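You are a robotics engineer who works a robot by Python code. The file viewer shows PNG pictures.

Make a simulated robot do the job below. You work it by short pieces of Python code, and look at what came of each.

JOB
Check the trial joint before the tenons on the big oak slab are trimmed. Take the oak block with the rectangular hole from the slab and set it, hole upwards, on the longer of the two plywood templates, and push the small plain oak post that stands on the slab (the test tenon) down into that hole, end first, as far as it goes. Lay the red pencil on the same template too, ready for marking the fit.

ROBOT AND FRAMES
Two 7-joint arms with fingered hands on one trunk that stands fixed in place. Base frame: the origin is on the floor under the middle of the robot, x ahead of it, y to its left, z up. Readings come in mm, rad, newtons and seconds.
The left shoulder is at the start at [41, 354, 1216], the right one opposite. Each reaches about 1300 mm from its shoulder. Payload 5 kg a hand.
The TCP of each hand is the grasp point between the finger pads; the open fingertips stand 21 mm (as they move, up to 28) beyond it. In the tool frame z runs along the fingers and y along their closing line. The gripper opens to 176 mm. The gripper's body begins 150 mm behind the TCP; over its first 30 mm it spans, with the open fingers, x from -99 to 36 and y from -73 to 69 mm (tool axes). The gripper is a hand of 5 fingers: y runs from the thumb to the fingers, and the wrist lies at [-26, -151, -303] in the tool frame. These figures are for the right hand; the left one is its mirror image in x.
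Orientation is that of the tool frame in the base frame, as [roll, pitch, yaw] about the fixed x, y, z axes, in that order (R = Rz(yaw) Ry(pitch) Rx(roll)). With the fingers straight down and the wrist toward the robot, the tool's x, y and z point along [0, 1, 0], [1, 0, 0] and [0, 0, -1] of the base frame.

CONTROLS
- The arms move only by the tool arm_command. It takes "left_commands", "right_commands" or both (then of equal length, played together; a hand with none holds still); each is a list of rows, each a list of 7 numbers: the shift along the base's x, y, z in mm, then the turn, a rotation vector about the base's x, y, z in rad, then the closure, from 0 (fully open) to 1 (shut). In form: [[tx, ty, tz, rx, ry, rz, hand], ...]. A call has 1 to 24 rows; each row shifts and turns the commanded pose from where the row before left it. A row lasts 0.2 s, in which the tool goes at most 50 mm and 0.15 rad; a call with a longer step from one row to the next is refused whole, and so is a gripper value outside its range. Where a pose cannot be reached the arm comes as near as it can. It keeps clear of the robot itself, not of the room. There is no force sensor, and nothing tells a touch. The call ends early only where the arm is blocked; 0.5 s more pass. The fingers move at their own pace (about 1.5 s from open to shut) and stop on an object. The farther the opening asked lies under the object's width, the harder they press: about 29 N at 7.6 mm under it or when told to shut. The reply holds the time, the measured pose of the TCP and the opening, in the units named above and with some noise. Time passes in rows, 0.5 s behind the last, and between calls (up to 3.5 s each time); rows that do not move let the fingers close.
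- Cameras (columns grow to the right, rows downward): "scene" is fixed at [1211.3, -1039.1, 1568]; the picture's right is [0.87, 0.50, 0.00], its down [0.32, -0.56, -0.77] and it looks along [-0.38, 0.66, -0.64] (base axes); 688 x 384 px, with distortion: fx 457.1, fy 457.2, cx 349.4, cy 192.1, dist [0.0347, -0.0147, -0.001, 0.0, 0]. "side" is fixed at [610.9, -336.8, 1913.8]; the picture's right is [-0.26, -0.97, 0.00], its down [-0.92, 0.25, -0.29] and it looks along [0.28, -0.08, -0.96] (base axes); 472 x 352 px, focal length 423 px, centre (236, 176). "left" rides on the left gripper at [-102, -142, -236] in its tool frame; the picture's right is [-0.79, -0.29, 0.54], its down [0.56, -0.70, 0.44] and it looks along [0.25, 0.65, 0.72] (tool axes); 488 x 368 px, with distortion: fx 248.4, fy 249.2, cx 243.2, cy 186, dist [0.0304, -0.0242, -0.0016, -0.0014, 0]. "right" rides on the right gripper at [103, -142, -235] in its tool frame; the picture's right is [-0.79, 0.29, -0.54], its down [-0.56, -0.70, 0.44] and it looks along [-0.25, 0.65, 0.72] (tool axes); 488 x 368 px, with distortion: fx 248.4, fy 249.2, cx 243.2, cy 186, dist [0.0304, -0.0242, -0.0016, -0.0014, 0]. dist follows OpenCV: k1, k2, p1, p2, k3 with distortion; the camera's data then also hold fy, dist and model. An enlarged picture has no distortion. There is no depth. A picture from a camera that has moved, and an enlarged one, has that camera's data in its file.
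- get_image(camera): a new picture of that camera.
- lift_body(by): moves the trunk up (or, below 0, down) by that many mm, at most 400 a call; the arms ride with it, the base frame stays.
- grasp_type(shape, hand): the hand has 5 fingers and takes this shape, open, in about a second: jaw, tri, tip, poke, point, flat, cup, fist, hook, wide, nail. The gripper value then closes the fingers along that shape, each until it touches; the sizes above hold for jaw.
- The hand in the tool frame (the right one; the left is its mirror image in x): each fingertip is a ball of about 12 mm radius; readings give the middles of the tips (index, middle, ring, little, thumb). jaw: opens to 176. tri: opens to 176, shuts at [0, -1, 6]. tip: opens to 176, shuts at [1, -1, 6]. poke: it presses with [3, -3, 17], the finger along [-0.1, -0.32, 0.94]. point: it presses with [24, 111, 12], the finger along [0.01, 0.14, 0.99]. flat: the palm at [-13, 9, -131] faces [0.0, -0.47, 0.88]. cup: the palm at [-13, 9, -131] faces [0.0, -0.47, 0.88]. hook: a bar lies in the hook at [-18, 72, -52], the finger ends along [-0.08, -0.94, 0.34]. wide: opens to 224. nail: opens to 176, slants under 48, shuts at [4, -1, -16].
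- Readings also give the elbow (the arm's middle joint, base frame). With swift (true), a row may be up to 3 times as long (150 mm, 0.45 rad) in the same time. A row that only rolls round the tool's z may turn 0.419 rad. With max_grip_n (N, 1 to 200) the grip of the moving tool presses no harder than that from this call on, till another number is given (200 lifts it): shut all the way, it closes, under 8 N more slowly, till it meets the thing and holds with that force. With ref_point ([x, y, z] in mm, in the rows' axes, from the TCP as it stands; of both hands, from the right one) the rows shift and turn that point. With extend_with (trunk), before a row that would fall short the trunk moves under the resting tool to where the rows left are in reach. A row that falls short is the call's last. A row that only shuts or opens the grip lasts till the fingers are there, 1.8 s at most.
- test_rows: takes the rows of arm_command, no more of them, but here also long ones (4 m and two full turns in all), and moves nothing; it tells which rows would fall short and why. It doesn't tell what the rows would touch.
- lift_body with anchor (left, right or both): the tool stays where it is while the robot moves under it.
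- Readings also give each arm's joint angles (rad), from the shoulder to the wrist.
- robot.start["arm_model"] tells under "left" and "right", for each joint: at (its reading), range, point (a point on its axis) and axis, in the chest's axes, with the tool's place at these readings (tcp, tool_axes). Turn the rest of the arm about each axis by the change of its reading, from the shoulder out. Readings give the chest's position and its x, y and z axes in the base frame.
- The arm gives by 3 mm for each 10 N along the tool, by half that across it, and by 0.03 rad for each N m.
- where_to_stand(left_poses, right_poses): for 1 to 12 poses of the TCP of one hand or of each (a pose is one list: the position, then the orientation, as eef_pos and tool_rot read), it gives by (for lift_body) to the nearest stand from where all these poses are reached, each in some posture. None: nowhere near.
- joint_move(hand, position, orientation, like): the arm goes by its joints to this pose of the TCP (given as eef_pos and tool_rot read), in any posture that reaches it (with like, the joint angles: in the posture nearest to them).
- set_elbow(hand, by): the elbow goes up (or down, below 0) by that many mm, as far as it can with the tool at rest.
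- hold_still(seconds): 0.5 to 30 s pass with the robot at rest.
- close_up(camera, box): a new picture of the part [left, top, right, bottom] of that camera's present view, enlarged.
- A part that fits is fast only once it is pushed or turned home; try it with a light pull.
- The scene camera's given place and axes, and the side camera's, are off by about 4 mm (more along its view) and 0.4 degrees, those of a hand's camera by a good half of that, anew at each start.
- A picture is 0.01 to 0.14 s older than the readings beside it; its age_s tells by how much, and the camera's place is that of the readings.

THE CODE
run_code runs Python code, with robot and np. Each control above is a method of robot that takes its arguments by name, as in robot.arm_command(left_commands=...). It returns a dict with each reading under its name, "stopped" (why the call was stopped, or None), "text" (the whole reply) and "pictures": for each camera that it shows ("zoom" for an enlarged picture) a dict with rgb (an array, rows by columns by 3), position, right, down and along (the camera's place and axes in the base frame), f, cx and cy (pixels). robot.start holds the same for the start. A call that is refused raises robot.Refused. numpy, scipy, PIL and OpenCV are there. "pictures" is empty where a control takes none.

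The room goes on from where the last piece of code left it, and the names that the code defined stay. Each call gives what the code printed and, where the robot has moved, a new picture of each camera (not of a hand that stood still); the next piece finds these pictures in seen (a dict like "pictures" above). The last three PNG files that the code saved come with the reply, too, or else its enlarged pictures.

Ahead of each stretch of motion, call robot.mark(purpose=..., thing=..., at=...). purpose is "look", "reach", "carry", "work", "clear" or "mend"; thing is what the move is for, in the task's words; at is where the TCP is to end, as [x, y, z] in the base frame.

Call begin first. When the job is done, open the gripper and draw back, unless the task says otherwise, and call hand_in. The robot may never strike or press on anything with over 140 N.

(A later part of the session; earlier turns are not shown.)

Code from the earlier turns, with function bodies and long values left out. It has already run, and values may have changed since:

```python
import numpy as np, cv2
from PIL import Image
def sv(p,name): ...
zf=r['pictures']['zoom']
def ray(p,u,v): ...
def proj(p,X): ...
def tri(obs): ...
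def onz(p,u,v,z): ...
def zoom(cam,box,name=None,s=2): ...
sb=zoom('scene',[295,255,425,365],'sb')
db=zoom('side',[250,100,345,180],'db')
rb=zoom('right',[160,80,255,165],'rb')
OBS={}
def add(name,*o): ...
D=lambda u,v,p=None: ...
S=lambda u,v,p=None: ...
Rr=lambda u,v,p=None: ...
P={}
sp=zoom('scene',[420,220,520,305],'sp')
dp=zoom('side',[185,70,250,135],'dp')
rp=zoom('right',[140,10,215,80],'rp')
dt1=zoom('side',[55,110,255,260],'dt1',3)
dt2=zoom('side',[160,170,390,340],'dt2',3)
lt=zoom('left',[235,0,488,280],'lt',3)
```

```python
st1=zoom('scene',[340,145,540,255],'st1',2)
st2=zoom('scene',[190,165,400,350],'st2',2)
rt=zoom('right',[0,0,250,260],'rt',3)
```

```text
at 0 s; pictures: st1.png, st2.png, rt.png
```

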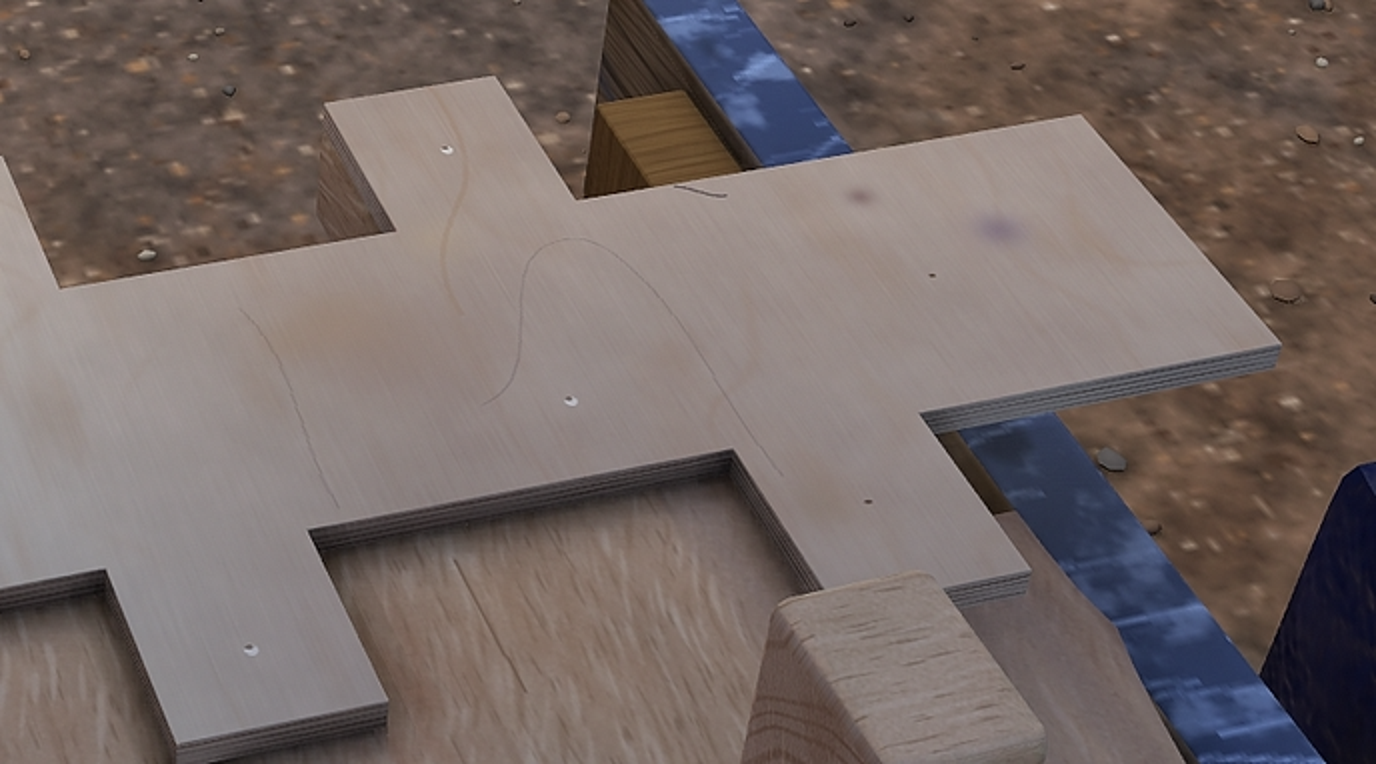

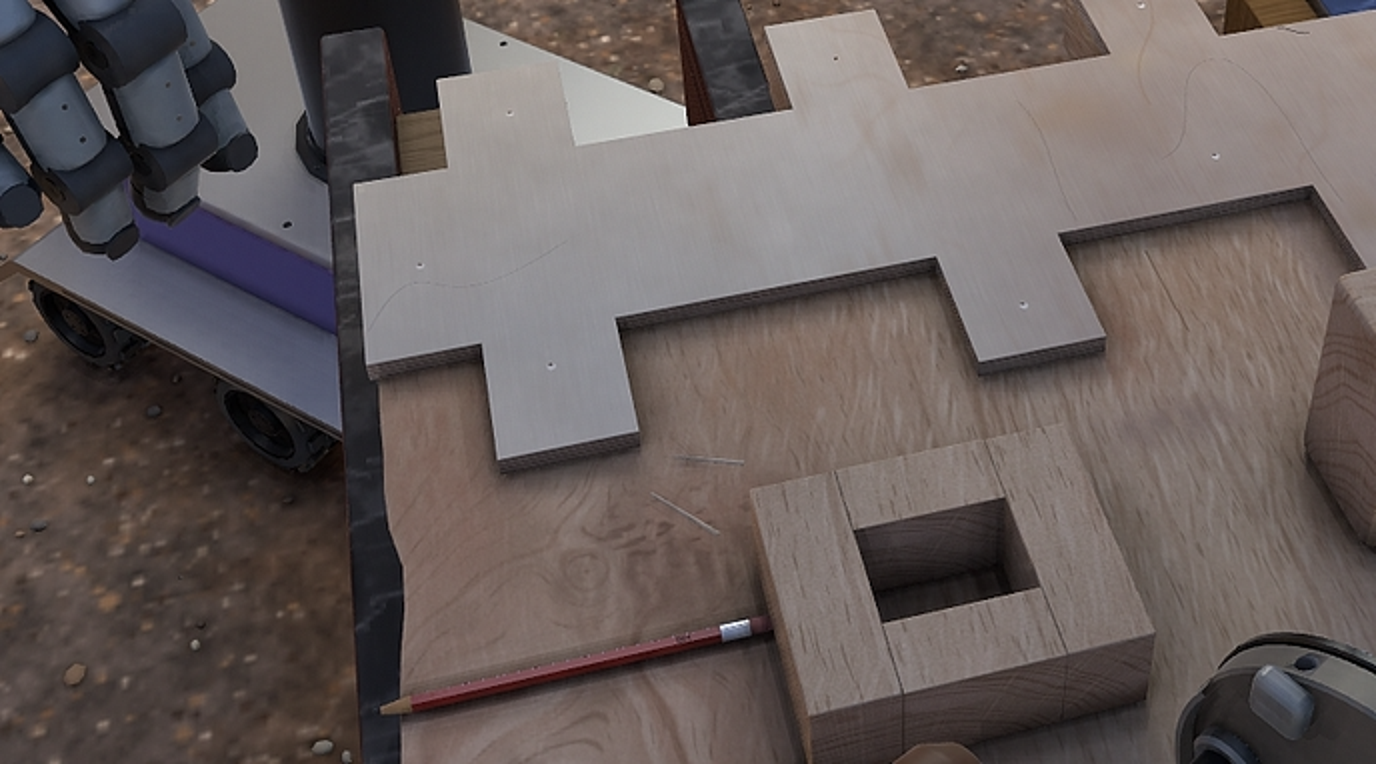

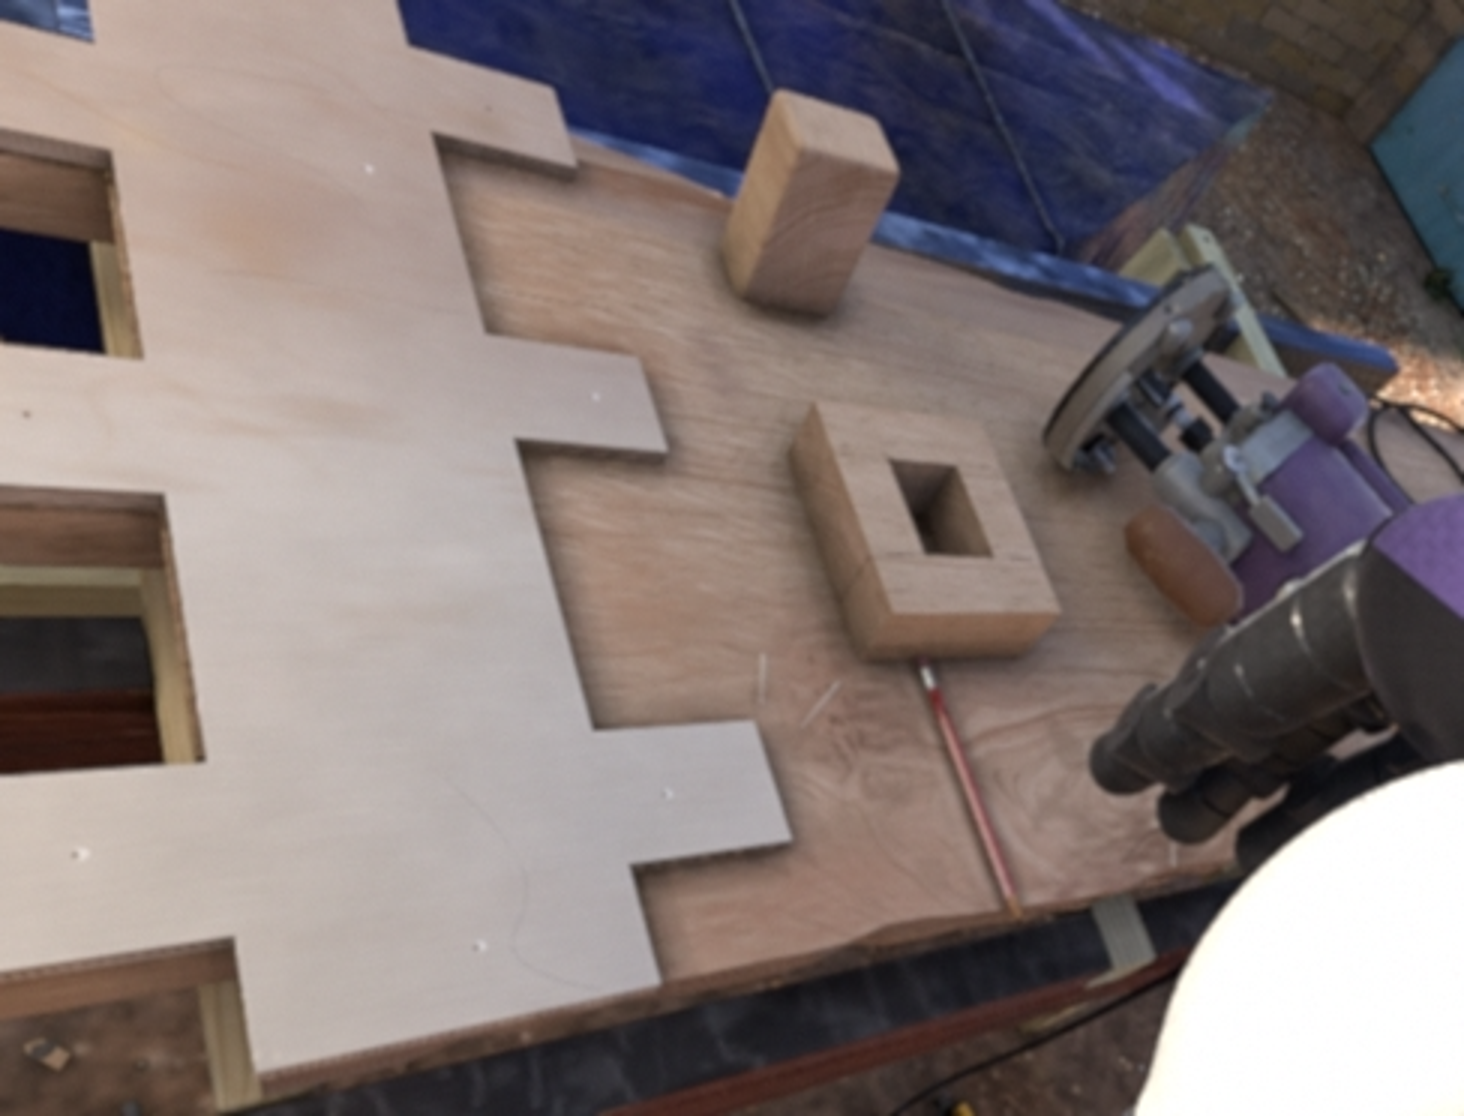

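```python
from scipy.optimize import least_squares
from scipy.spatial.transform import Rotation as Rot
pics={'dt1':('side',dt1,3),'dt2':('side',dt2,3),'lt':('left',lt,3),'st1':('scene',st1,2),'st2':('scene',st2,2),'rt':('right',rt,3)}
raw='''T1 dt1 304 98 lt 540 547 st1 1281 345
T2 dt1 605 268 lt 722 542 st1 920 412 rt 409 45
T3 dt1 720 104 lt 758 440 st1 1031 570 rt 553 87
T4 dt1 868 187 lt 864 432 rt 576 166
T5 dt1 759 355 lt 833 540 st1 733 449 rt 431 131 st2 1311 185
T6 dt1 1101 548 dt2 313 114 lt 1139 533 st1 308 529 st2 1058 234 rt 486 334
T7 dt1 1210 375 lt 1168 405 st1 388 701 st2 1105 337 rt 637 356
T8 dt1 1365 463 dt2 545 38 lt 1344 388 st1 176 745 st2 980 362 rt 667 452
T9 dt1 1263 640 dt2 455 194 lt 1331 527 st1 105 569 st2 935 257 rt 515 438
T10 dt2 820 402 st2 616 317 rt 593 730
T11 dt2 908 239 st2 639 431 rt 755 720
T12 dt2 1056 320 st2 498 460 rt 791 840
T13 dt2 972 487 st2 481 344 rt 632 865
T14 dt2 1098 560 st2 367 366 rt 661 983
N1 dt1 85 401 lt 472 722 st1 1081 114
N2 dt1 541 669 lt 762 757 st1 577 199 rt 93 42
N3 dt1 414 863 lt 723 897 st1 495 75
N4 dt1 576 961 lt 860 925 st1 325 102
N5 dt1 704 766 lt 899 772 st1 396 232 rt 110 150
N6 dt1 1003 942 dt2 227 460 lt 1215 810 st1 60 288 st2 907 89 rt 143 359
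N7 dt2 121 638 lt 1187 997 st2 876 9
N8 dt2 273 732 lt 1437 1054 st2 766 26
N9 dt2 380 549 lt 1454 839 st2 792 110 rt 163 493
N10 dt2 656 712 st2 576 146 rt 204 763
N12 dt2 718 1000 st2 438 79
N13 dt2 819 810 st2 447 168 rt 234 937
N14 dt2 938 878 st2 354 184 rt 257 1073
A lt 1326 203
D lt 1354 28'''
def addraw(raw):
    for l in raw.split('\n'):
        t=l.split()
        for i in range(1,len(t),3):
            c,p,s=pics[t[i]]
            OBS.setdefault(t[0],[]).append((c,p,float(t[i+1])/s,float(t[i+2])/s))
addraw(raw)
cams=['scene','side','left','right']
def corr(p,c,cp):
    # cp[c]=(dpos in cam axes, rotvec in cam axes)
    q=dict(p);M=np.stack([p['right'],p['down'],p['along']],1)
    U,_,Vt=np.linalg.svd(M);M=U@Vt
    q['position']=p['position']+M@cp[c][:3]
    M2=M@Rot.from_rotvec(cp[c][3:]).as_matrix()
    q['right'],q['down'],q['along']=M2.T
    return q
def bundle():
    names=[n for n in OBS if len(OBS[n])>1]
    X0=np.array([tri([(p,u,v) for c,p,u,v in OBS[n]])[0] for n in names])
    def f(x):
        cp={c:x[6*i:6*i+6]*[1,1,1,.001,.001,.001] for i,c in enumerate(cams)}
        X=x[24:-2].reshape(-1,3);r=[];cache={}
        for n,Xn in zip(names,X):
            for c,p,u,v in OBS[n]:
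                if id(p) not in cache: cache[id(p)]=corr(p,c,cp)
                r+=list((proj(cache[id(p)],Xn)[0]-[u,v])/0.6)
            if n[0] in 'TN': r.append((Xn[2]-x[-1])/0.3)
            if n in 'ABCDabcd': r.append((Xn[2]-x[-2])/0.3)
        for i,c in enumerate(cams):
            s=np.array([2.5,2.5,4,4,4,4]) if i<2 else np.array([1.5,1.5,2.2,3.5,3.5,3.5])
            r+=list(x[6*i:6*i+6]/s)
        return np.array(r)
    s=least_squares(f,np.r_[np.zeros(24),X0.ravel(),890,855])
    x=s.x;cp={c:x[6*i:6*i+6]*[1,1,1,.001,.001,.001] for i,c in enumerate(cams)}
    print('rms',np.sqrt(np.mean(s.fun**2)),'max',np.abs(s.fun).max(),x[-2:]);print(x[:24].reshape(4,6))
    return cp,dict(zip(names,x[24:-2].reshape(-1,3)))
CP,P=bundle()
for n in P: print(n,P[n])
for a,b in ['AB','BC','CD','DA','ab','bc','cd','da',('T1','T14'),('N1','N14'),('T1','N1'),('T14','N14')]:
    d=P[b]-P[a];print(a,b,np.linalg.norm(d).round(1),np.degrees(np.arctan2(d[1],d[0])).round(1))
```

```text
rms 0.5193265683757236 max 1.8947781085638364 [888.1 850.4]
[[-0.2  2.2 -2.1 -0.3  2.2 -1.4]
 [ 1.1 -1.1  1.7  3.4 -0.1 -6.2]
 [ 0.2 -0.8 -1.  -2.4  2.8 -1. ]
 [-1.7 -0.5 -2.1 -2.7  1.1 -1.5]]
A [ 986.1 -500.9  887.8]
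B [ 881.2 -605.7  887.9]
C [ 965.6 -689.6  887.7]
D [1070.1 -584.3  888.2]
a [ 983.  -552.4  888.2]
b [ 933.4 -601.9  888.3]
c [ 969.1 -637.3  888.2]
d [1018.4 -587.9  888.2]
A0 [ 986.1 -500.6  840.2]
B0 [ 882.7 -606.7  839.2]
C0 [ 965.1 -689.3  838.6]
T1 [1165.1  -96.3  850.4]
T2 [1066.6 -195.1  850.6]
T3 [1122.  -251.4  850.5]
T4 [1073.5 -299.2  850.4]
T5 [1017.5 -244.5  850.4]
T6 [ 911.2 -351.   850.5]
T7 [ 966.4 -407.1  850.3]
T8 [ 918.4 -455.2  850.2]
T9 [ 862.3 -400.5  850.5]
T10 [ 740.1 -522.6  850.5]
T11 [ 795.8 -578.6  850.5]
T12 [ 747.4 -627.1  850.4]
T13 [ 691.4 -572.4  850.5]
T14 [ 650.8 -612.4  850.4]
N1 [1065.     3.7  850.3]
N2 [ 918.6 -142.4  850.4]
N3 [860.2 -85.5 850.4]
N4 [ 811.  -135.2  850.5]
N5 [ 868.5 -193.2  850.3]
N6 [ 778.6 -283.2  850.4]
N7 [ 721.  -225.7  850.4]
N8 [ 670.4 -275.5  850.4]
N9 [ 728.3 -333.8  850.3]
N10 [ 638.3 -424.   850.3]
N12 [ 529.8 -417.2  850.5]
N13 [ 587.  -475.9  850.4]
N14 [ 550.9 -512.9  850.4]
A B 148.3 -135.0
B C 118.9 -44.8
C D 148.4 45.2
D A 118.4 135.2
a b 70.1 -135.1
b c 50.3 -44.7
c d 69.8 45.0
d a 50.1 134.9
T1 T14 728.6 -134.9
N1 N14 728.9 -134.9
T1 N1 141.6 135.0
T14 N14 141.0 135.1
at 0 s; pictures: none, as the robot has not moved
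```

```python
C=lambda p,c: corr(p,c,CP)
def T(*o):
    X,e=tri([(C(p,c),u/s,v/s) for c,p,s,u,v in o]); return X,np.array(e)
U=np.array([1,1,0])/2**.5; W=np.array([1,-1,0])/2**.5; Z=np.array([0,0,1.])
uw=lambda X: np.array([X@U,X@W,X[2]])
fuw=lambda u,w,z: u*U+w*W+z*Z
print('hole floor d0',T(('side',db,2,368,277),('right',rb,2,478,337)))
# post rough corners
pts={'nl':[('side',dp,2,298,322),('scene',sp,2,730,68),('right',rp,2,420,94),('left',lt,3,920,168)],
'nr':[('side',dp,2,474,406),('scene',sp,2,531,113),('right',rp,2,484,238),('left',lt,3,1016,152)],
'fr':[('side',dp,2,607,186),('scene',sp,2,685,337),('right',rp,2,722,300),('left',lt,3,1032,57)],
'fl':[('side',dp,2,435,102),('scene',sp,2,884,280),('right',rp,2,660,162),('left',lt,3,937,85)]}
for k,o in pts.items():
    X,e=T(*o);print(k,X,uw(X),e)
for n in ['A','B','C','D','a','b','c','d','T1','T6','T9','T10','T14','N6','N9','N10','N14','T7','N7']: print(n,uw(P[n]))
sq=zoom('scene',[215,295,330,355],'sq')
dq=zoom('side',[305,150,385,210],'dq')
dr=zoom('side',[270,0,430,130],'dr',3)
```

```text
hole floor d0 (array([1015.9, -587.6,  844.9]), array([0.8, 0.8]))
nl [1110.  -382.7  955.5] [ 514.3 1055.5  955.5] [0.8 1.  0.2 1.4]
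nr [1078.6 -415.7  953.8] [ 468.7 1056.6  953.8] [0.9 1.1 1.8 3.2]
fr [1126.4 -459.5  955.1] [ 471.6 1121.4  955.1] [0.7 0.5 0.7 0.3]
fl [1156.9 -425.9  956.5] [ 516.9 1119.2  956.5] [0.4 0.4 0.4 0.5]
A [ 343.1 1051.4  887.8]
B [ 194.8 1051.4  887.9]
C [ 195.1 1170.4  887.7]
D [ 343.5 1169.8  888.2]
a [ 304.5 1085.7  888.2]
b [ 234.4 1085.6  888.3]
c [ 234.6 1135.9  888.2]
d [ 304.4 1135.8  888.2]
T1 [755.8 892.  850.4]
T6 [396.1 892.5 850.5]
T9 [326.5 892.9 850.5]
T10 [153.8 892.8 850.5]
T14 [ 27.1 893.2 850.4]
N6 [350.3 750.8 850.4]
N9 [279.  751.  850.3]
N10 [151.5 751.1 850.3]
N14 [ 26.8 752.2 850.4]
T7 [395.5 971.2 850.3]
N7 [350.3 669.4 850.4]
at 0 s; pictures: sq.png, dq.png, dr.png
```

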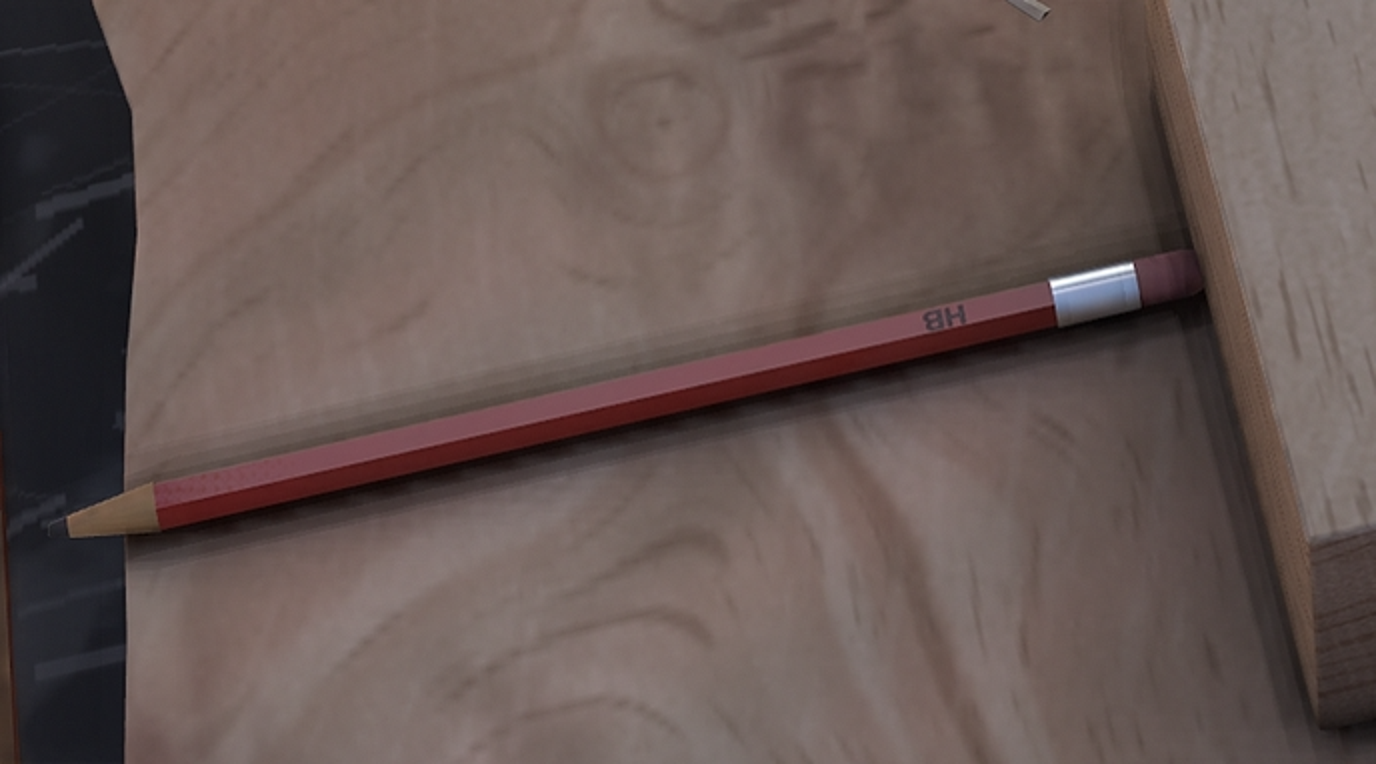

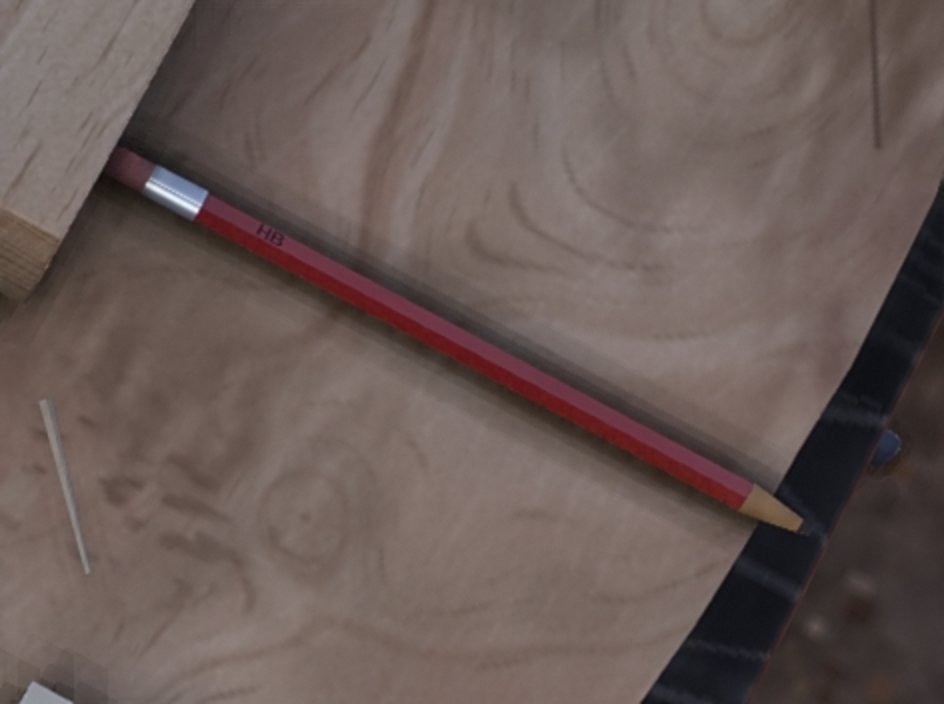

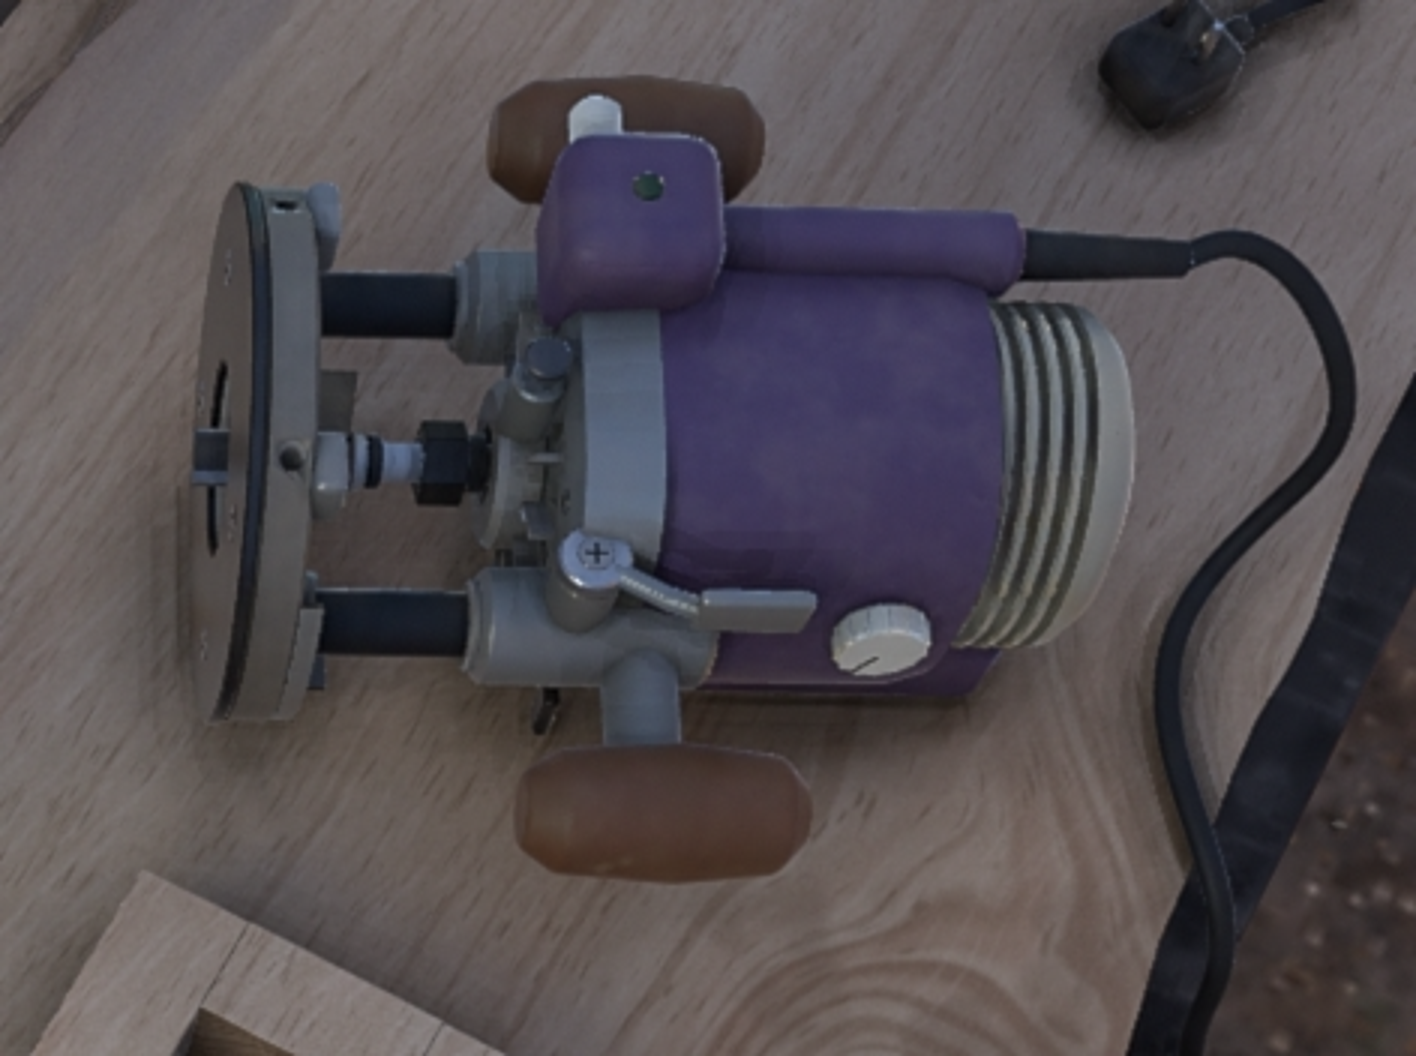

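```python
for n,o in {'fer':[('scene',sq,2,1053,303),('side',dq,2,202,207)],'wood':[('scene',sq,2,157,505),('side',dq,2,747,498)],'tip':[('scene',sq,2,47,531),('side',dq,2,812,530)],
 'handle_end':[('side',dr,3,518,812),('scene',sb,2,668,645),('right',rt,3,1140,525)],
 'handle_end2':[('side',dr,3,810,815),('right',rt,3,1228,612)],
 'screw':[('side',dr,3,595,553),('right',rt,3,1235,459)],
 'basehole':[('side',dr,3,290,458),('scene',sb,2,1279,489)],
 'baseedge':[('side',dr,3,215,718),('right',rt,3,1047,440)]}.items():
    X,e=T(*o);P[n]=X;print(n,X,uw(X),e)
def vert(p,c,u,v,Xt):
    q=C(p,c);zs=np.arange(820,890,.1);pp=proj(q,np.c_[np.full(len(zs),Xt[0]),np.full(len(zs),Xt[1]),zs]);d=np.linalg.norm(pp-[u,v],axis=1);i=d.argmin();return zs[i].round(1),d[i].round(2)
print(vert(db,'side',368/2,277/2,P['d']),vert(rb,'right',478/2,337/2,P['d']),vert(sb,'scene',765/2,325/2,P['a']))
print(vert(sb,'scene',447/2,688/2,P['C']),vert(sb,'scene',1009/2,552/2,P['D']),vert(db,'side',125/2,435/2,P['A']))
def pose(X,head,tilt=0):
    # head: heading of tool y in deg; tilt: fingers lean toward +tool y heading (deg)
    h=np.radians(head);y=np.array([np.cos(h),np.sin(h),0]);z=np.array([0,0,-1.]);x=np.cross(y,z)
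    R=np.stack([x,y,z],1)@Rot.from_euler('x',-tilt,degrees=True).as_matrix()
    return np.array(X,float),R
def pl(p): return [*map(float,p[0]),*map(float,Rot.from_matrix(p[1]).as_euler('xyz'))]
blk=fuw(269,1110.6,875);post=fuw(493,1088,935)
for nm,ps in {'blk':[pose(blk,-45)],'blk45':[pose(blk,45)],'post45':[pose(post,45)],'post-45':[pose(post,-45)],'place':[pose(fuw(300,822,890),-45),pose(fuw(300,822,1020),45)],'pen':[pose(fuw(100,1100,830),-45)]}.items():
    print(nm,robot.where_to_stand(right_poses=[pl(p) for p in ps])['text'])
print(robot.where_to_stand(left_poses=[pl(pose(post,-45))])['text'])
print(robot.where_to_stand(left_poses=[pl(pose(fuw(300,822,890),-45))])['text'])
```

```text
fer [ 892.2 -650.8  842.5] [ 170.7 1091.1  842.5] [0.1 0.1]
wood [ 796.2 -746.9  842.8] [  34.9 1091.2  842.8] [0. 0.]
tip [ 785.4 -758.4  843.1] [  19.1 1091.6  843.1] [0.2 0.2]
handle_end [1036.1 -698.6  928. ] [ 238.7 1226.6  928. ] [6.4 3.8 3.5]
handle_end2 [1015.3 -780.4  930.7] [ 166.2 1269.7  930.7] [2.3 2.3]
screw [1103.4 -731.6  966.6] [ 262.8 1297.5  966.6] [0.7 0.7]
basehole [1143.7 -641.   995.1] [ 355.5 1261.9  995.1] [0.1 0.1]
baseedge [1125.3 -627.4  872.3] [ 352.1 1239.4  872.3] [0.4 0.4]
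(np.float64(838.3), np.float64(0.88)) (np.float64(843.2), np.float64(0.55)) (np.float64(838.3), np.float64(0.41))
(np.float64(839.4), np.float64(0.58)) (np.float64(838.4), np.float64(1.48)) (np.float64(840.0), np.float64(0.4))
blk by: -200.0
blk45 by: -200.0
post45 by: None
post-45 by: None
place by: 0.0
pen by: 0.0
by: None
by: -100.0
at 0 s; pictures: scene, side
```

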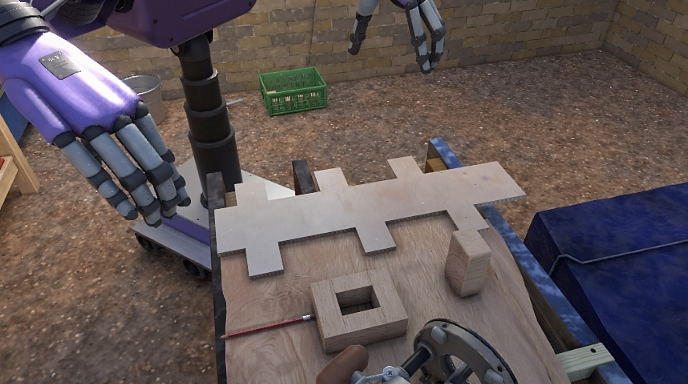

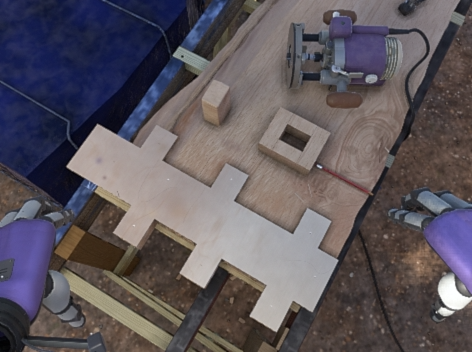

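```python
AM=robot.start['arm_model']
def fk(q,hand='right'):
    m=AM[hand];R=np.eye(3);t=np.zeros(3);pts=[]
    for i in range(7):
        a=np.array(m['axis'][i]);a/=np.linalg.norm(a);p=np.array(m['point'][i])
        pts.append(R@p+t)
        Ri=Rot.from_rotvec(a*(q[i]-m['at'][i])).as_matrix()
        t=t+R@(p-Ri@p);R=R@Ri
    return R@np.array(m['tcp'])+t,R@np.array(m['tool_axes']).T,np.array(pts)
def chest(r): return np.array(r['chest position']),np.array(r['chest axes']).T
st=robot.start
cp0,cR0=chest(st)
X,R,pts=fk(st['right_joint angles']);print(cp0+cR0@X,st['right_eef_pos'],(cp0+pts@cR0.T))
def cur(r,h='right'): return np.array(r[h+'_eef_pos']),Rot.from_euler('xyz',r[h+'_tool_rot']).as_matrix()
def row(a,b,g): return [*map(float,b[0]-a[0]),*map(float,Rot.from_matrix(b[1]@a[1].T).as_rotvec()),float(g)]
def pose(X,head,tilt=0,lean=0):
    # tilt: fingers lean toward +y ; lean: fingers lean toward +x of tool
    h=np.radians(head);y=np.array([np.cos(h),np.sin(h),0]);z=np.array([0,0,-1.]);x=np.cross(y,z)
    R=np.stack([x,y,z],1)@Rot.from_euler('y',lean,degrees=True).as_matrix()@Rot.from_euler('x',-tilt,degrees=True).as_matrix()
    return np.array(X,float),R
c0=cur(st)
def test(ps,start=None):
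    a=start or c0;rows=[]
    for b in ps: rows.append(row(a,b,0));a=b
    r=robot.test_rows(right_commands=rows);print(r['text']);return r
up=lambda p,d:(p[0]+[0,0,d],p[1])
b=pose(blk,-45);test([up(b,100),b])
for ln in (-10,-20,-30):
    b=pose(post,45,0,ln);print('45',ln,b[1][:,2]*100);test([up(b,100),b])
for ln in (10,20,30):
    b=pose(post,-45,0,ln);print('-45',ln,b[1][:,2]*100);test([up(b,100),b])
```

```text
[ 583.9 -697.  1094.1] [598.8, -697.6, 1085.2] [[  41.  -268.7 1216.2]
 [  41.  -354.4 1216.2]
 [  14.1 -498.5 1247.1]
 [ -13.4 -839.3 1328. ]
 [ 135.2 -825.3 1356.7]
 [ 429.3 -724.1 1394.8]
 [ 463.  -724.1 1351.3]]
every row is in reach
right fingertips at the last pose, as now bent (base frame): [[1052.0, -659.0, 869.0], [1031.0, -680.0, 868.0], [1011.0, -701.0, 875.0], [990.0, -718.0, 907.0], [903.0, -524.0, 871.0]]
45 -10 [ 12.3 -12.3 -98.5]
right hand would fall short: row 1 (row 1: the arm is stretched; short by 8.0 mm and 0.017 rad; another posture of the arm reaches the last pose; with extend_with the robot looks for a place from which the rows are in reach)
right fingertips at the last pose, as now bent (base frame): [[1180.0, -344.0, 928.0], [1201.0, -365.0, 932.0], [1221.0, -383.0, 944.0], [1234.0, -401.0, 980.0], [1045.0, -493.0, 931.0]]
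45 -20 [ 24.2 -24.2 -94. ]
every row is in reach
right fingertips at the last pose, as now bent (base frame): [[1182.0, -345.0, 926.0], [1202.0, -365.0, 935.0], [1220.0, -382.0, 952.0], [1228.0, -394.0, 991.0], [1046.0, -493.0, 931.0]]
45 -30 [ 35.4 -35.4 -86.6]
every row is in reach
right fingertips at the last pose, as now bent (base frame): [[1183.0, -346.0, 925.0], [1201.0, -365.0, 939.0], [1217.0, -379.0, 959.0], [1220.0, -387.0, 1000.0], [1046.0, -494.0, 931.0]]
-45 10 [ 12.3  12.3 -98.5]
every row is in reach
right fingertips at the last pose, as now bent (base frame): [[1195.0, -484.0, 931.0], [1175.0, -504.0, 925.0], [1154.0, -526.0, 927.0], [1129.0, -547.0, 953.0], [1046.0, -349.0, 931.0]]
-45 20 [ 24.2  24.2 -94. ]
every row is in reach
right fingertips at the last pose, as now bent (base frame): [[1196.0, -483.0, 933.0], [1176.0, -503.0, 922.0], [1156.0, -525.0, 919.0], [1128.0, -548.0, 939.0], [1046.0, -348.0, 931.0]]
-45 30 [ 35.4  35.4 -86.6]
every row is in reach
right fingertips at the last pose, as now bent (base frame): [[1196.0, -483.0, 935.0], [1178.0, -501.0, 919.0], [1158.0, -522.0, 911.0], [1128.0, -548.0, 925.0], [1047.0, -348.0, 932.0]]
at 0 s; pictures: scene, side
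```

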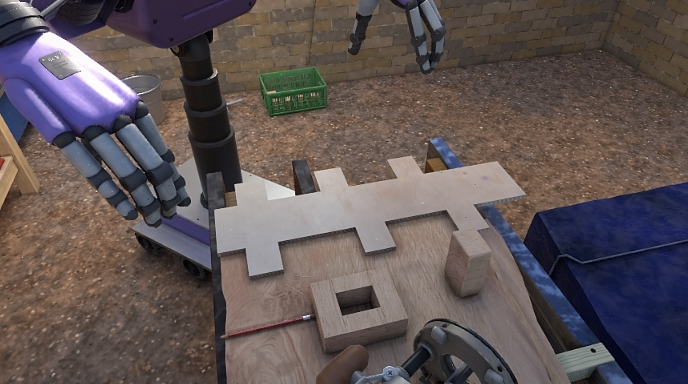

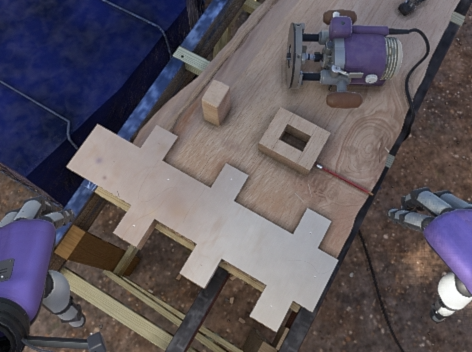

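```python
q=C(dr,'side')
for nm,(u,v) in {'base near':(215,718),'base near2':(290,718),'base far':(243,182),'handle rim':(540,868),'handle mid':(670,882)}.items():
    print(nm,[uw(onz(q,u/3,v/3,z)) for z in (900,930,960)])
print('far template corner',uw(onz(C(zf,'right'),229,157,850)),uw(onz(C(zf,'right'),238,154,850)),uw(onz(C(zf,'right'),297,200,850)))
# rounded-box silhouette overlay for post
def boxpts(c,Rb,h,r,n=6):
    # points on corner spheres
    d=np.array([[np.cos(a)*np.cos(b),np.sin(a)*np.cos(b),np.sin(b)] for a in np.linspace(0,np.pi/2,n) for b in np.linspace(0,np.pi/2,n)])
    o=[]
    for s in np.array(np.meshgrid([-1,1],[-1,1],[-1,1])).reshape(3,-1).T:
        o.append(s*(np.array(h)-r+r*d))
    return c+np.vstack(o)@Rb.T
from scipy.spatial import ConvexHull
def sil(p,pts):
    pp=proj(p,pts);h=ConvexHull(pp);return pp[h.vertices],h.equations
def silres(p,pts,uv):
    _,E=sil(p,pts);return (np.array(uv)@E[:,:2].T+E[:,2]).max(1)
sils=[('scene',sp,2,[(517,175),(500,262),(470,400),(480,516),(575,668),(690,672),(750,658),(800,572),(835,455),(868,345),(840,218),(770,115),(600,90),(690,70)]),
('side',dp,2,[(340,253),(400,152),(480,119),(570,163),(609,230),(611,380),(580,470),(520,563),(440,586),(370,551),(320,465),(303,365)]),
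('right',rp,2,[(380,178),(340,285),(300,405),(500,113),(620,149),(690,217),(705,363),(665,452),(610,555),(500,650),(400,632),(300,555)])]
def postmodel(x):
    Rb=Rot.from_euler('z',45+x[2],degrees=True).as_matrix()
    return boxpts(fuw(x[0],x[1],838.5+x[5]/2),Rb,[x[3]/2,x[4]/2,x[5]/2],x[6])
def f(x): return np.concatenate([silres(C(p,c),postmodel(x),np.array(uv)/s) for c,p,s,uv in sils])
s=least_squares(f,[493,1088,0,48,68,120,4],loss='soft_l1');print(np.round(s.x,2).tolist(),s.fun);PX=s.x
ims=[]
for c,p,_,uv in sils:
    im=cv2.resize(p['rgb'],None,fx=2,fy=2,interpolation=cv2.INTER_CUBIC).copy()
    cv2.polylines(im,[np.round((sil(C(p,c),postmodel(PX))[0]*2-.5)*16).astype(np.int32)],True,(0,255,0),1,cv2.LINE_AA,4)
    m=sil(C(p,c),postmodel(PX))[0].mean(0)*2
    ims.append(im[:700,int(m[0])-260:int(m[0])+260])
Image.fromarray(np.hstack(ims)).save('postfit.png')
```

```text
base near [array([ 348. , 1223.9,  900. ]), array([ 343.5, 1207.5,  930. ]), array([ 338.9, 1191.2,  960. ])]
base near2 [array([ 326.7, 1236.3,  900. ]), array([ 322.8, 1219.6,  930. ]), array([ 318.8, 1202.9,  960. ])]
base far [array([ 437.4, 1412. ,  900. ]), array([ 430.2, 1390. ,  930. ]), array([ 423. , 1368.1,  960. ])]
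handle rim [array([ 231.3, 1229.1,  900. ]), array([ 230.2, 1212.6,  930. ]), array([ 229.1, 1196.1,  960. ])]
handle mid [array([ 192.7, 1245.8,  900. ]), array([ 192.7, 1228.8,  930. ]), array([ 192.7, 1211.8,  960. ])]
far template corner [ 511.  2114.8  850. ] [ 521.2 2149.6  850. ] [ 453.6 2255.7  850. ]
[492.95, 1088.36, 1.09, 50.73, 71.7, 120.81, 9.24] [-0.2 -0.7 -0.1  2.1 -0.8  0.7  1.2 -0.8 -0.8 -0.7  0.1  1.5 -0.2  0.  -2.5 -0.4 -2.3 -1.8 -0.8 -1.6  1.  -0.1 -1.6 -1.1  0.3  0.5  1.6  2.2  0.6
 -0.2  1.   0.4  3.5  4.8  2.3 -0.3 -0.3 -1.1]
at 0 s; pictures: postfit.png
```

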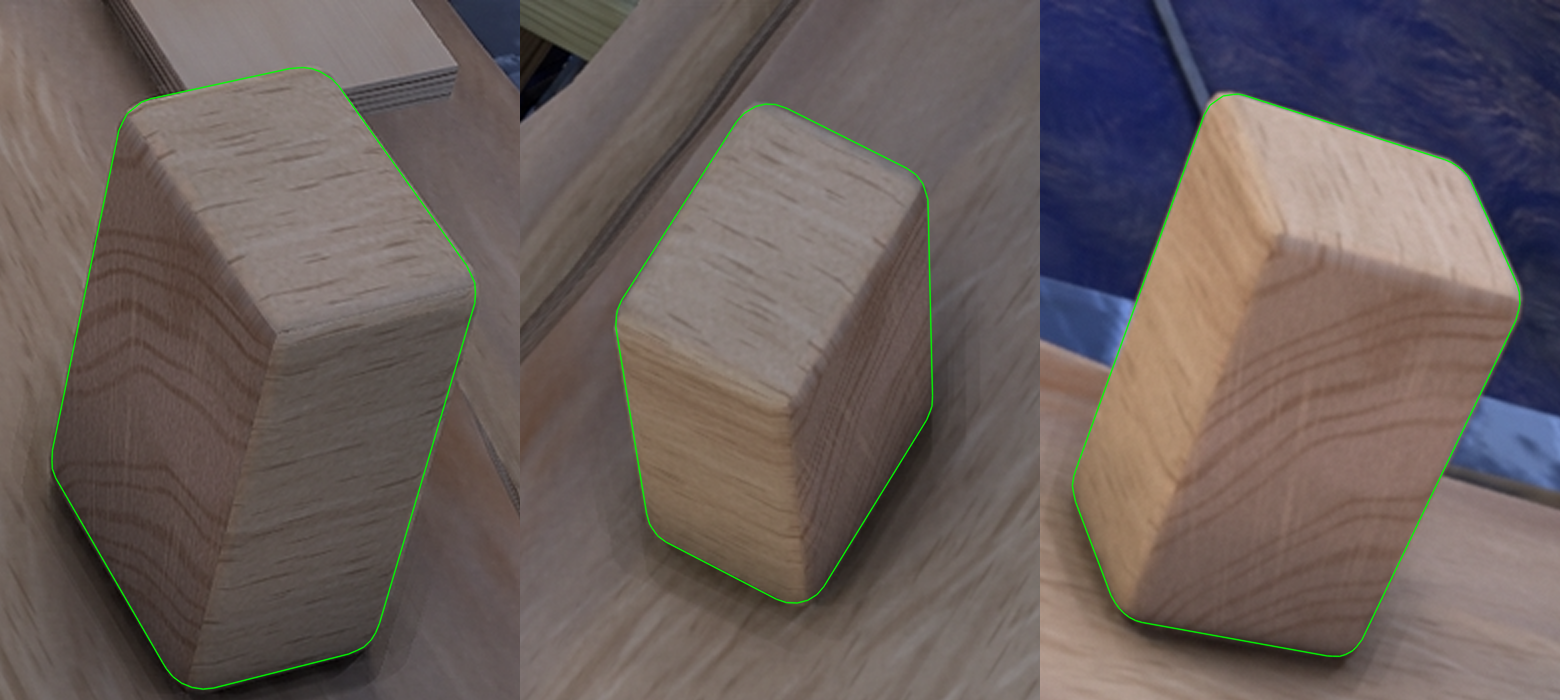

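```python
from scipy.ndimage import map_coordinates, gaussian_filter
def chpts(c,Rb,a,b,h,ch,rv=1.0):
    o=[]
    for sz in (-1,1):
        for t in np.linspace(0,np.pi/2,4):
            ins=ch*(1-np.cos(t));z=sz*(h/2-ch+ch*np.sin(t))
            for sx in(-1,1):
                for sy in(-1,1):
                    o.append([sx*(a/2-ins-rv),sy*(b/2-ins),z]);o.append([sx*(a/2-ins),sy*(b/2-ins-rv),z])
    return c+np.array(o)@Rb.T
def edgepts(p,poly,rng=4,minlen=25,step=8):
    im=gaussian_filter(p['rgb'].astype(float),(0.7,0.7,0));out=[]
    for i in range(len(poly)):
        a,b=poly[i],poly[(i+1)%len(poly)];L=np.linalg.norm(b-a)
        if L<minlen: continue
        t=(b-a)/L;n=np.array([t[1],-t[0]])
        for s in np.arange(7,L-6,step):
            ds=np.arange(-rng,rng+.01,.25);al=np.arange(-4,4.1,1)
            pts=a+t*(s+al[:,None,None])+n*ds[None,:,None]-.5
            pr=np.stack([map_coordinates(im[...,k],[pts[...,1],pts[...,0]],order=1,mode='nearest').mean(0) for k in range(3)],1)
            g=np.linalg.norm(np.gradient(pr,axis=0),axis=1)*4;j=g.argmax()
            if 0<j<len(ds)-1 and g[j]>4: out.append(a+t*s+n*ds[j])
    return np.array(out)
def postmodel(x):
    Rb=Rot.from_euler('z',45+x[2],degrees=True).as_matrix()
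    return chpts(fuw(x[0],x[1],838.5+x[5]/2),Rb,x[3],x[4],x[5],x[6],0.6)
lp=zoom('left',[350,0,410,90])
views=[('scene',sp),('side',dp),('right',rp),('left',lp)]
x=np.array([493,1088.3,0.5,47,67,120,5])
for it in range(3):
    E=[edgepts(p,sil(C(p,c),postmodel(x))[0],rng=6 if it==0 else 3.5) for c,p in views]
    def f(y): return np.concatenate([silres(C(p,c),postmodel(y[:7]),e-y[7+2*i:9+2*i]) for i,((c,p),e) in enumerate(zip(views,E))]+[y[7:]/1.0])
    s=least_squares(f,np.r_[x,np.zeros(8)],loss='cauchy',f_scale=.5);x=s.x[:7];print(np.round(s.x,2).tolist(),np.median(abs(s.fun)))
PX=x;ims=[]
for i,((c,p),e) in enumerate(zip(views,E)):
    im=cv2.resize(p['rgb'],None,fx=2,fy=2,interpolation=cv2.INTER_CUBIC).copy()
    pol=sil(C(p,c),postmodel(PX))[0]+s.x[7+2*i:9+2*i]
    cv2.polylines(im,[np.round((pol*2-.5)*16).astype(np.int32)],True,(0,255,0),1,cv2.LINE_AA,4)
    for k in e: cv2.circle(im,tuple(np.round(k*2-.5).astype(int)),1,(255,0,0),-1)
    m=pol.mean(0)*2
    ims.append(im[:700,int(m[0])-230:int(m[0])+230])
Image.fromarray(np.hstack(ims)).save('postfit.png')
```

```text
[493.5, 1088.69, 1.51, 47.34, 66.99, 115.3, -0.0, -0.02, -3.67, 0.43, -0.5, 1.79, -4.35, 1.95, -4.21] 0.21329232784936636
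[493.17, 1088.28, 1.58, 47.46, 66.62, 115.53, -0.0, 1.03, -2.53, 0.32, -1.24, -0.26, 1.68, 1.42, -3.99] 0.24405515937615974
[493.09, 1088.31, 1.58, 47.47, 66.59, 115.46, -0.0, 1.19, -2.76, 0.14, -1.22, -0.38, 1.52, 1.29, -3.9] 0.24955535082136748
at 0 s; pictures: postfit.png
```

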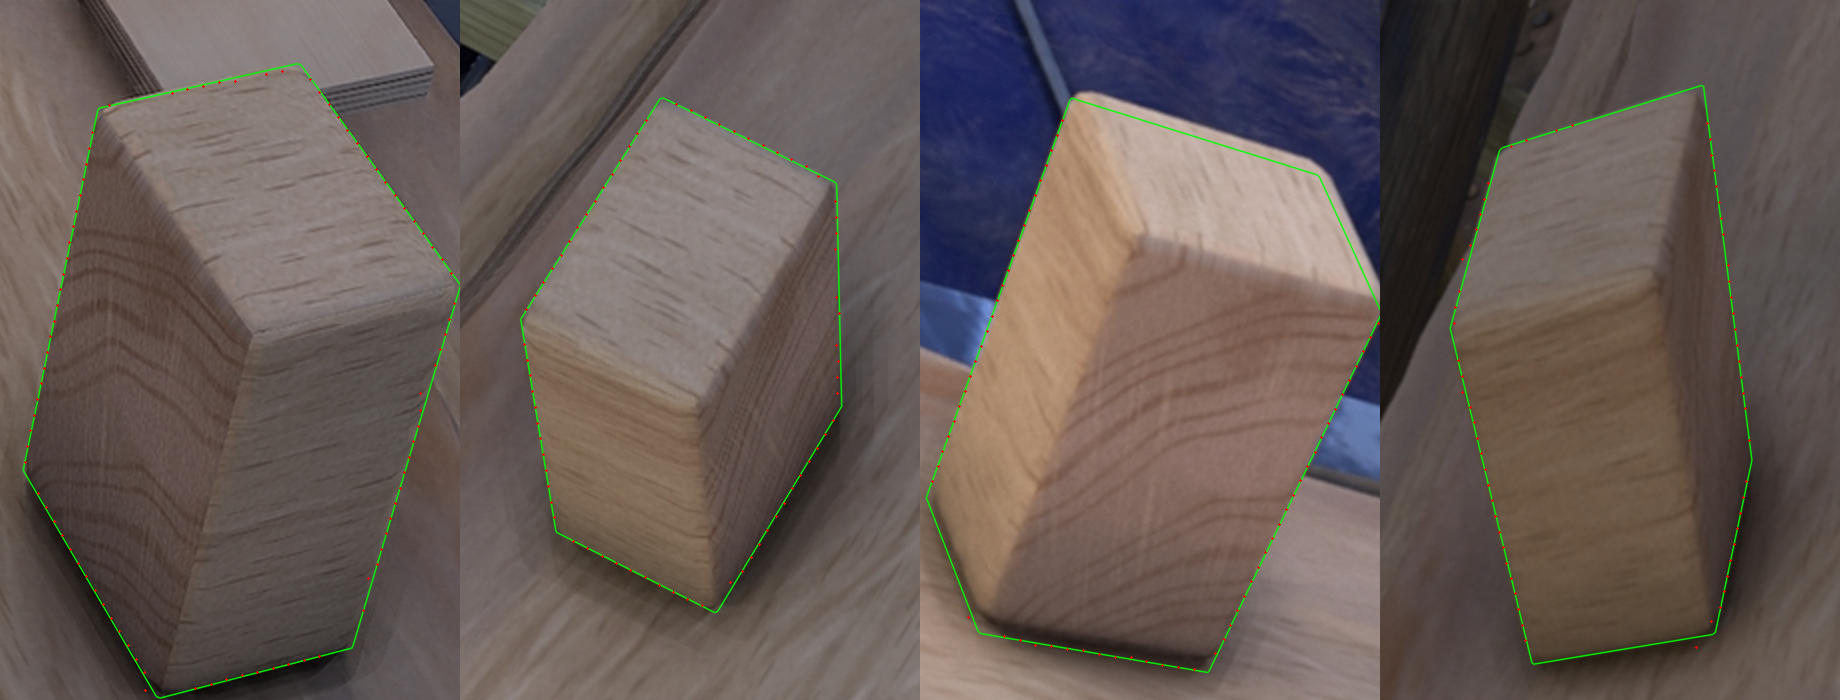

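```python
x=np.array([493,1088.3,1,47.5,67,120,5])
for it in range(3):
    E=[edgepts(p,sil(C(p,c),postmodel(x))[0],rng=4 if it==0 else 2.5) for c,p in views]
    def f(y): return np.concatenate([silres(C(p,c),postmodel(y[:7]),e-y[7+2*i:9+2*i]) for i,((c,p),e) in enumerate(zip(views,E))]+[y[7:]/1.0,[(y[6]-5)*10]])
    s=least_squares(f,np.r_[x,np.zeros(8)],loss='soft_l1',f_scale=.5);x=s.x[:7];print(np.round(s.x,2).tolist(),np.median(abs(s.fun)))
PX=x
from scipy.spatial.transform import Slerp
from scipy.interpolate import CubicSpline, PchipInterpolator
def path(keys,gs,vmax=45,wmax=0.135,n=None,ease=True):
    """keys: list of poses (first = present commanded pose); smooth rows through them"""
    Xs=np.array([k[0] for k in keys]);R0=keys[0][1]
    rv=np.array([Rot.from_matrix(k[1]@R0.T).as_rotvec() for k in keys])
    d=[max(np.linalg.norm(Xs[i+1]-Xs[i])/vmax,np.linalg.norm(Rot.from_matrix(keys[i+1][1]@keys[i][1].T).as_rotvec())/wmax,1e-3) for i in range(len(keys)-1)]
    t=np.r_[0,np.cumsum(d)];sp_=PchipInterpolator(t,np.c_[Xs,rv,gs])
    n0=n or int(np.ceil(t[-1]*1.15))+1
    for n in range(n0,60):
        s=np.linspace(0,1,n+1)
        if ease:
            w=np.minimum(1,np.minimum((np.arange(n)+.8)/2.2,(n-np.arange(n)-.3)/2.5));s=np.r_[0,np.cumsum(w)]/w.sum()
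        Y=sp_(s*t[-1]);ps=[(y[:3],Rot.from_rotvec(y[3:6]).as_matrix()@R0) for y in Y]
        rows=[row(ps[i],ps[i+1],np.clip(Y[i+1,6],0,1)) for i in range(n)];A=np.array(rows)
        if np.linalg.norm(A[:,:3],axis=1).max()<49.5 and np.linalg.norm(A[:,3:6],axis=1).max()<.149: return rows,ps
def show(r,h='right'):
    X,R=cur(r,h);print('stopped',r['stopped'],'t',r['time_s'],'uwz',uw(X),'head',np.degrees(np.arctan2(R[1,1],R[0,1])).round(2),'z',np.round(uw(R[:,2]),3).tolist(),'gap',r[h+'_finger_gap'],'\n tips',r[h+'_fingertips'],'\n q',r[h+'_joint angles'],'elbow',r[h+'_elbow'],'chest',r['chest position'],'left',r['left_eef_pos'])
G1=pose(fuw(269.1,1103,880),45)
keys=[c0,pose(fuw(190,1050,1020),33),up(G1,65)]
rows,ps=path(keys,[0,0,0]);print(len(rows));print(robot.test_rows(right_commands=rows+[[0,0,-65,0,0,0,0]])['text'])
for p in ps: print(uw(p[0]),uw(p[0]+p[1]@[-101,127,19]),uw(p[0]+p[1]@[23,127,19]))
```

```text
[493.37, 1088.86, 1.49, 47.37, 66.94, 116.66, 1.4, -0.15, -2.88, -0.15, 0.13, 0.94, -3.56, 1.73, -2.7] 0.3307129051996469
[492.73, 1087.8, 1.62, 47.69, 66.31, 121.58, 4.91, 1.37, 3.1, 0.16, 0.23, 0.58, 0.54, 1.37, 1.98] 0.3236148531048926
[492.67, 1088.08, 1.61, 47.38, 66.53, 122.0, 4.95, 0.96, 2.0, -0.31, 0.76, -0.11, 0.74, 1.23, -0.46] 0.2892867591235131
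12
every row is in reach
right fingertips at the last pose, as now bent (base frame): [[1032.0, -512.0, 874.0], [1053.0, -533.0, 873.0], [1074.0, -553.0, 880.0], [1091.0, -575.0, 912.0], [897.0, -661.0, 876.0]]
[ -69.9  916.7 1085.2] [ -52.1 1077.9 1065.6] [  36.   990.6 1066.1]
[ -54.6  923.5 1085. ] [ -31.7 1084.1 1065.4] [  53.5  994.  1065.9]
[ -21.1  938.7 1082.8] [  12.9 1097.3 1063.4] [  91.6 1001.5 1063.8]
[  18.2  957.1 1077.5] [  65.2 1112.4 1058.2] [ 135.7 1010.4 1058.5]
[  55.7  975.5 1069.6] [ 115.2 1126.4 1050.4] [ 177.2 1019.  1050.6]
[  91.5  993.8 1059.5] [ 162.9 1139.5 1040.4] [ 216.1 1027.5 1040.5]
[ 125.6 1012.2 1047.7] [ 208.2 1151.9 1028.6] [ 252.4 1036.1 1028.7]
[ 158.  1030.7 1034.5] [ 251.1 1163.6 1015.5] [ 286.3 1044.7 1015.5]
[ 188.9 1049.3 1020.5] [ 291.8 1174.8 1001.5] [ 317.9 1053.6 1001.5]
[ 217.9 1067.7 1001.2] [ 329.8 1185.3  982.2] [ 346.9 1062.5  982.2]
[ 244.9 1085.8  974.1] [ 364.8 1195.   955.1] [ 373.1 1071.3  955.1]
[ 262.2 1098.   953.6] [ 387.2 1201.4  934.6] [ 389.6 1077.4  934.6]
[ 269.1 1103.   945. ] [ 396.1 1204.   926. ] [ 396.1 1080.   926. ]
at 0 s; pictures: scene, side
```

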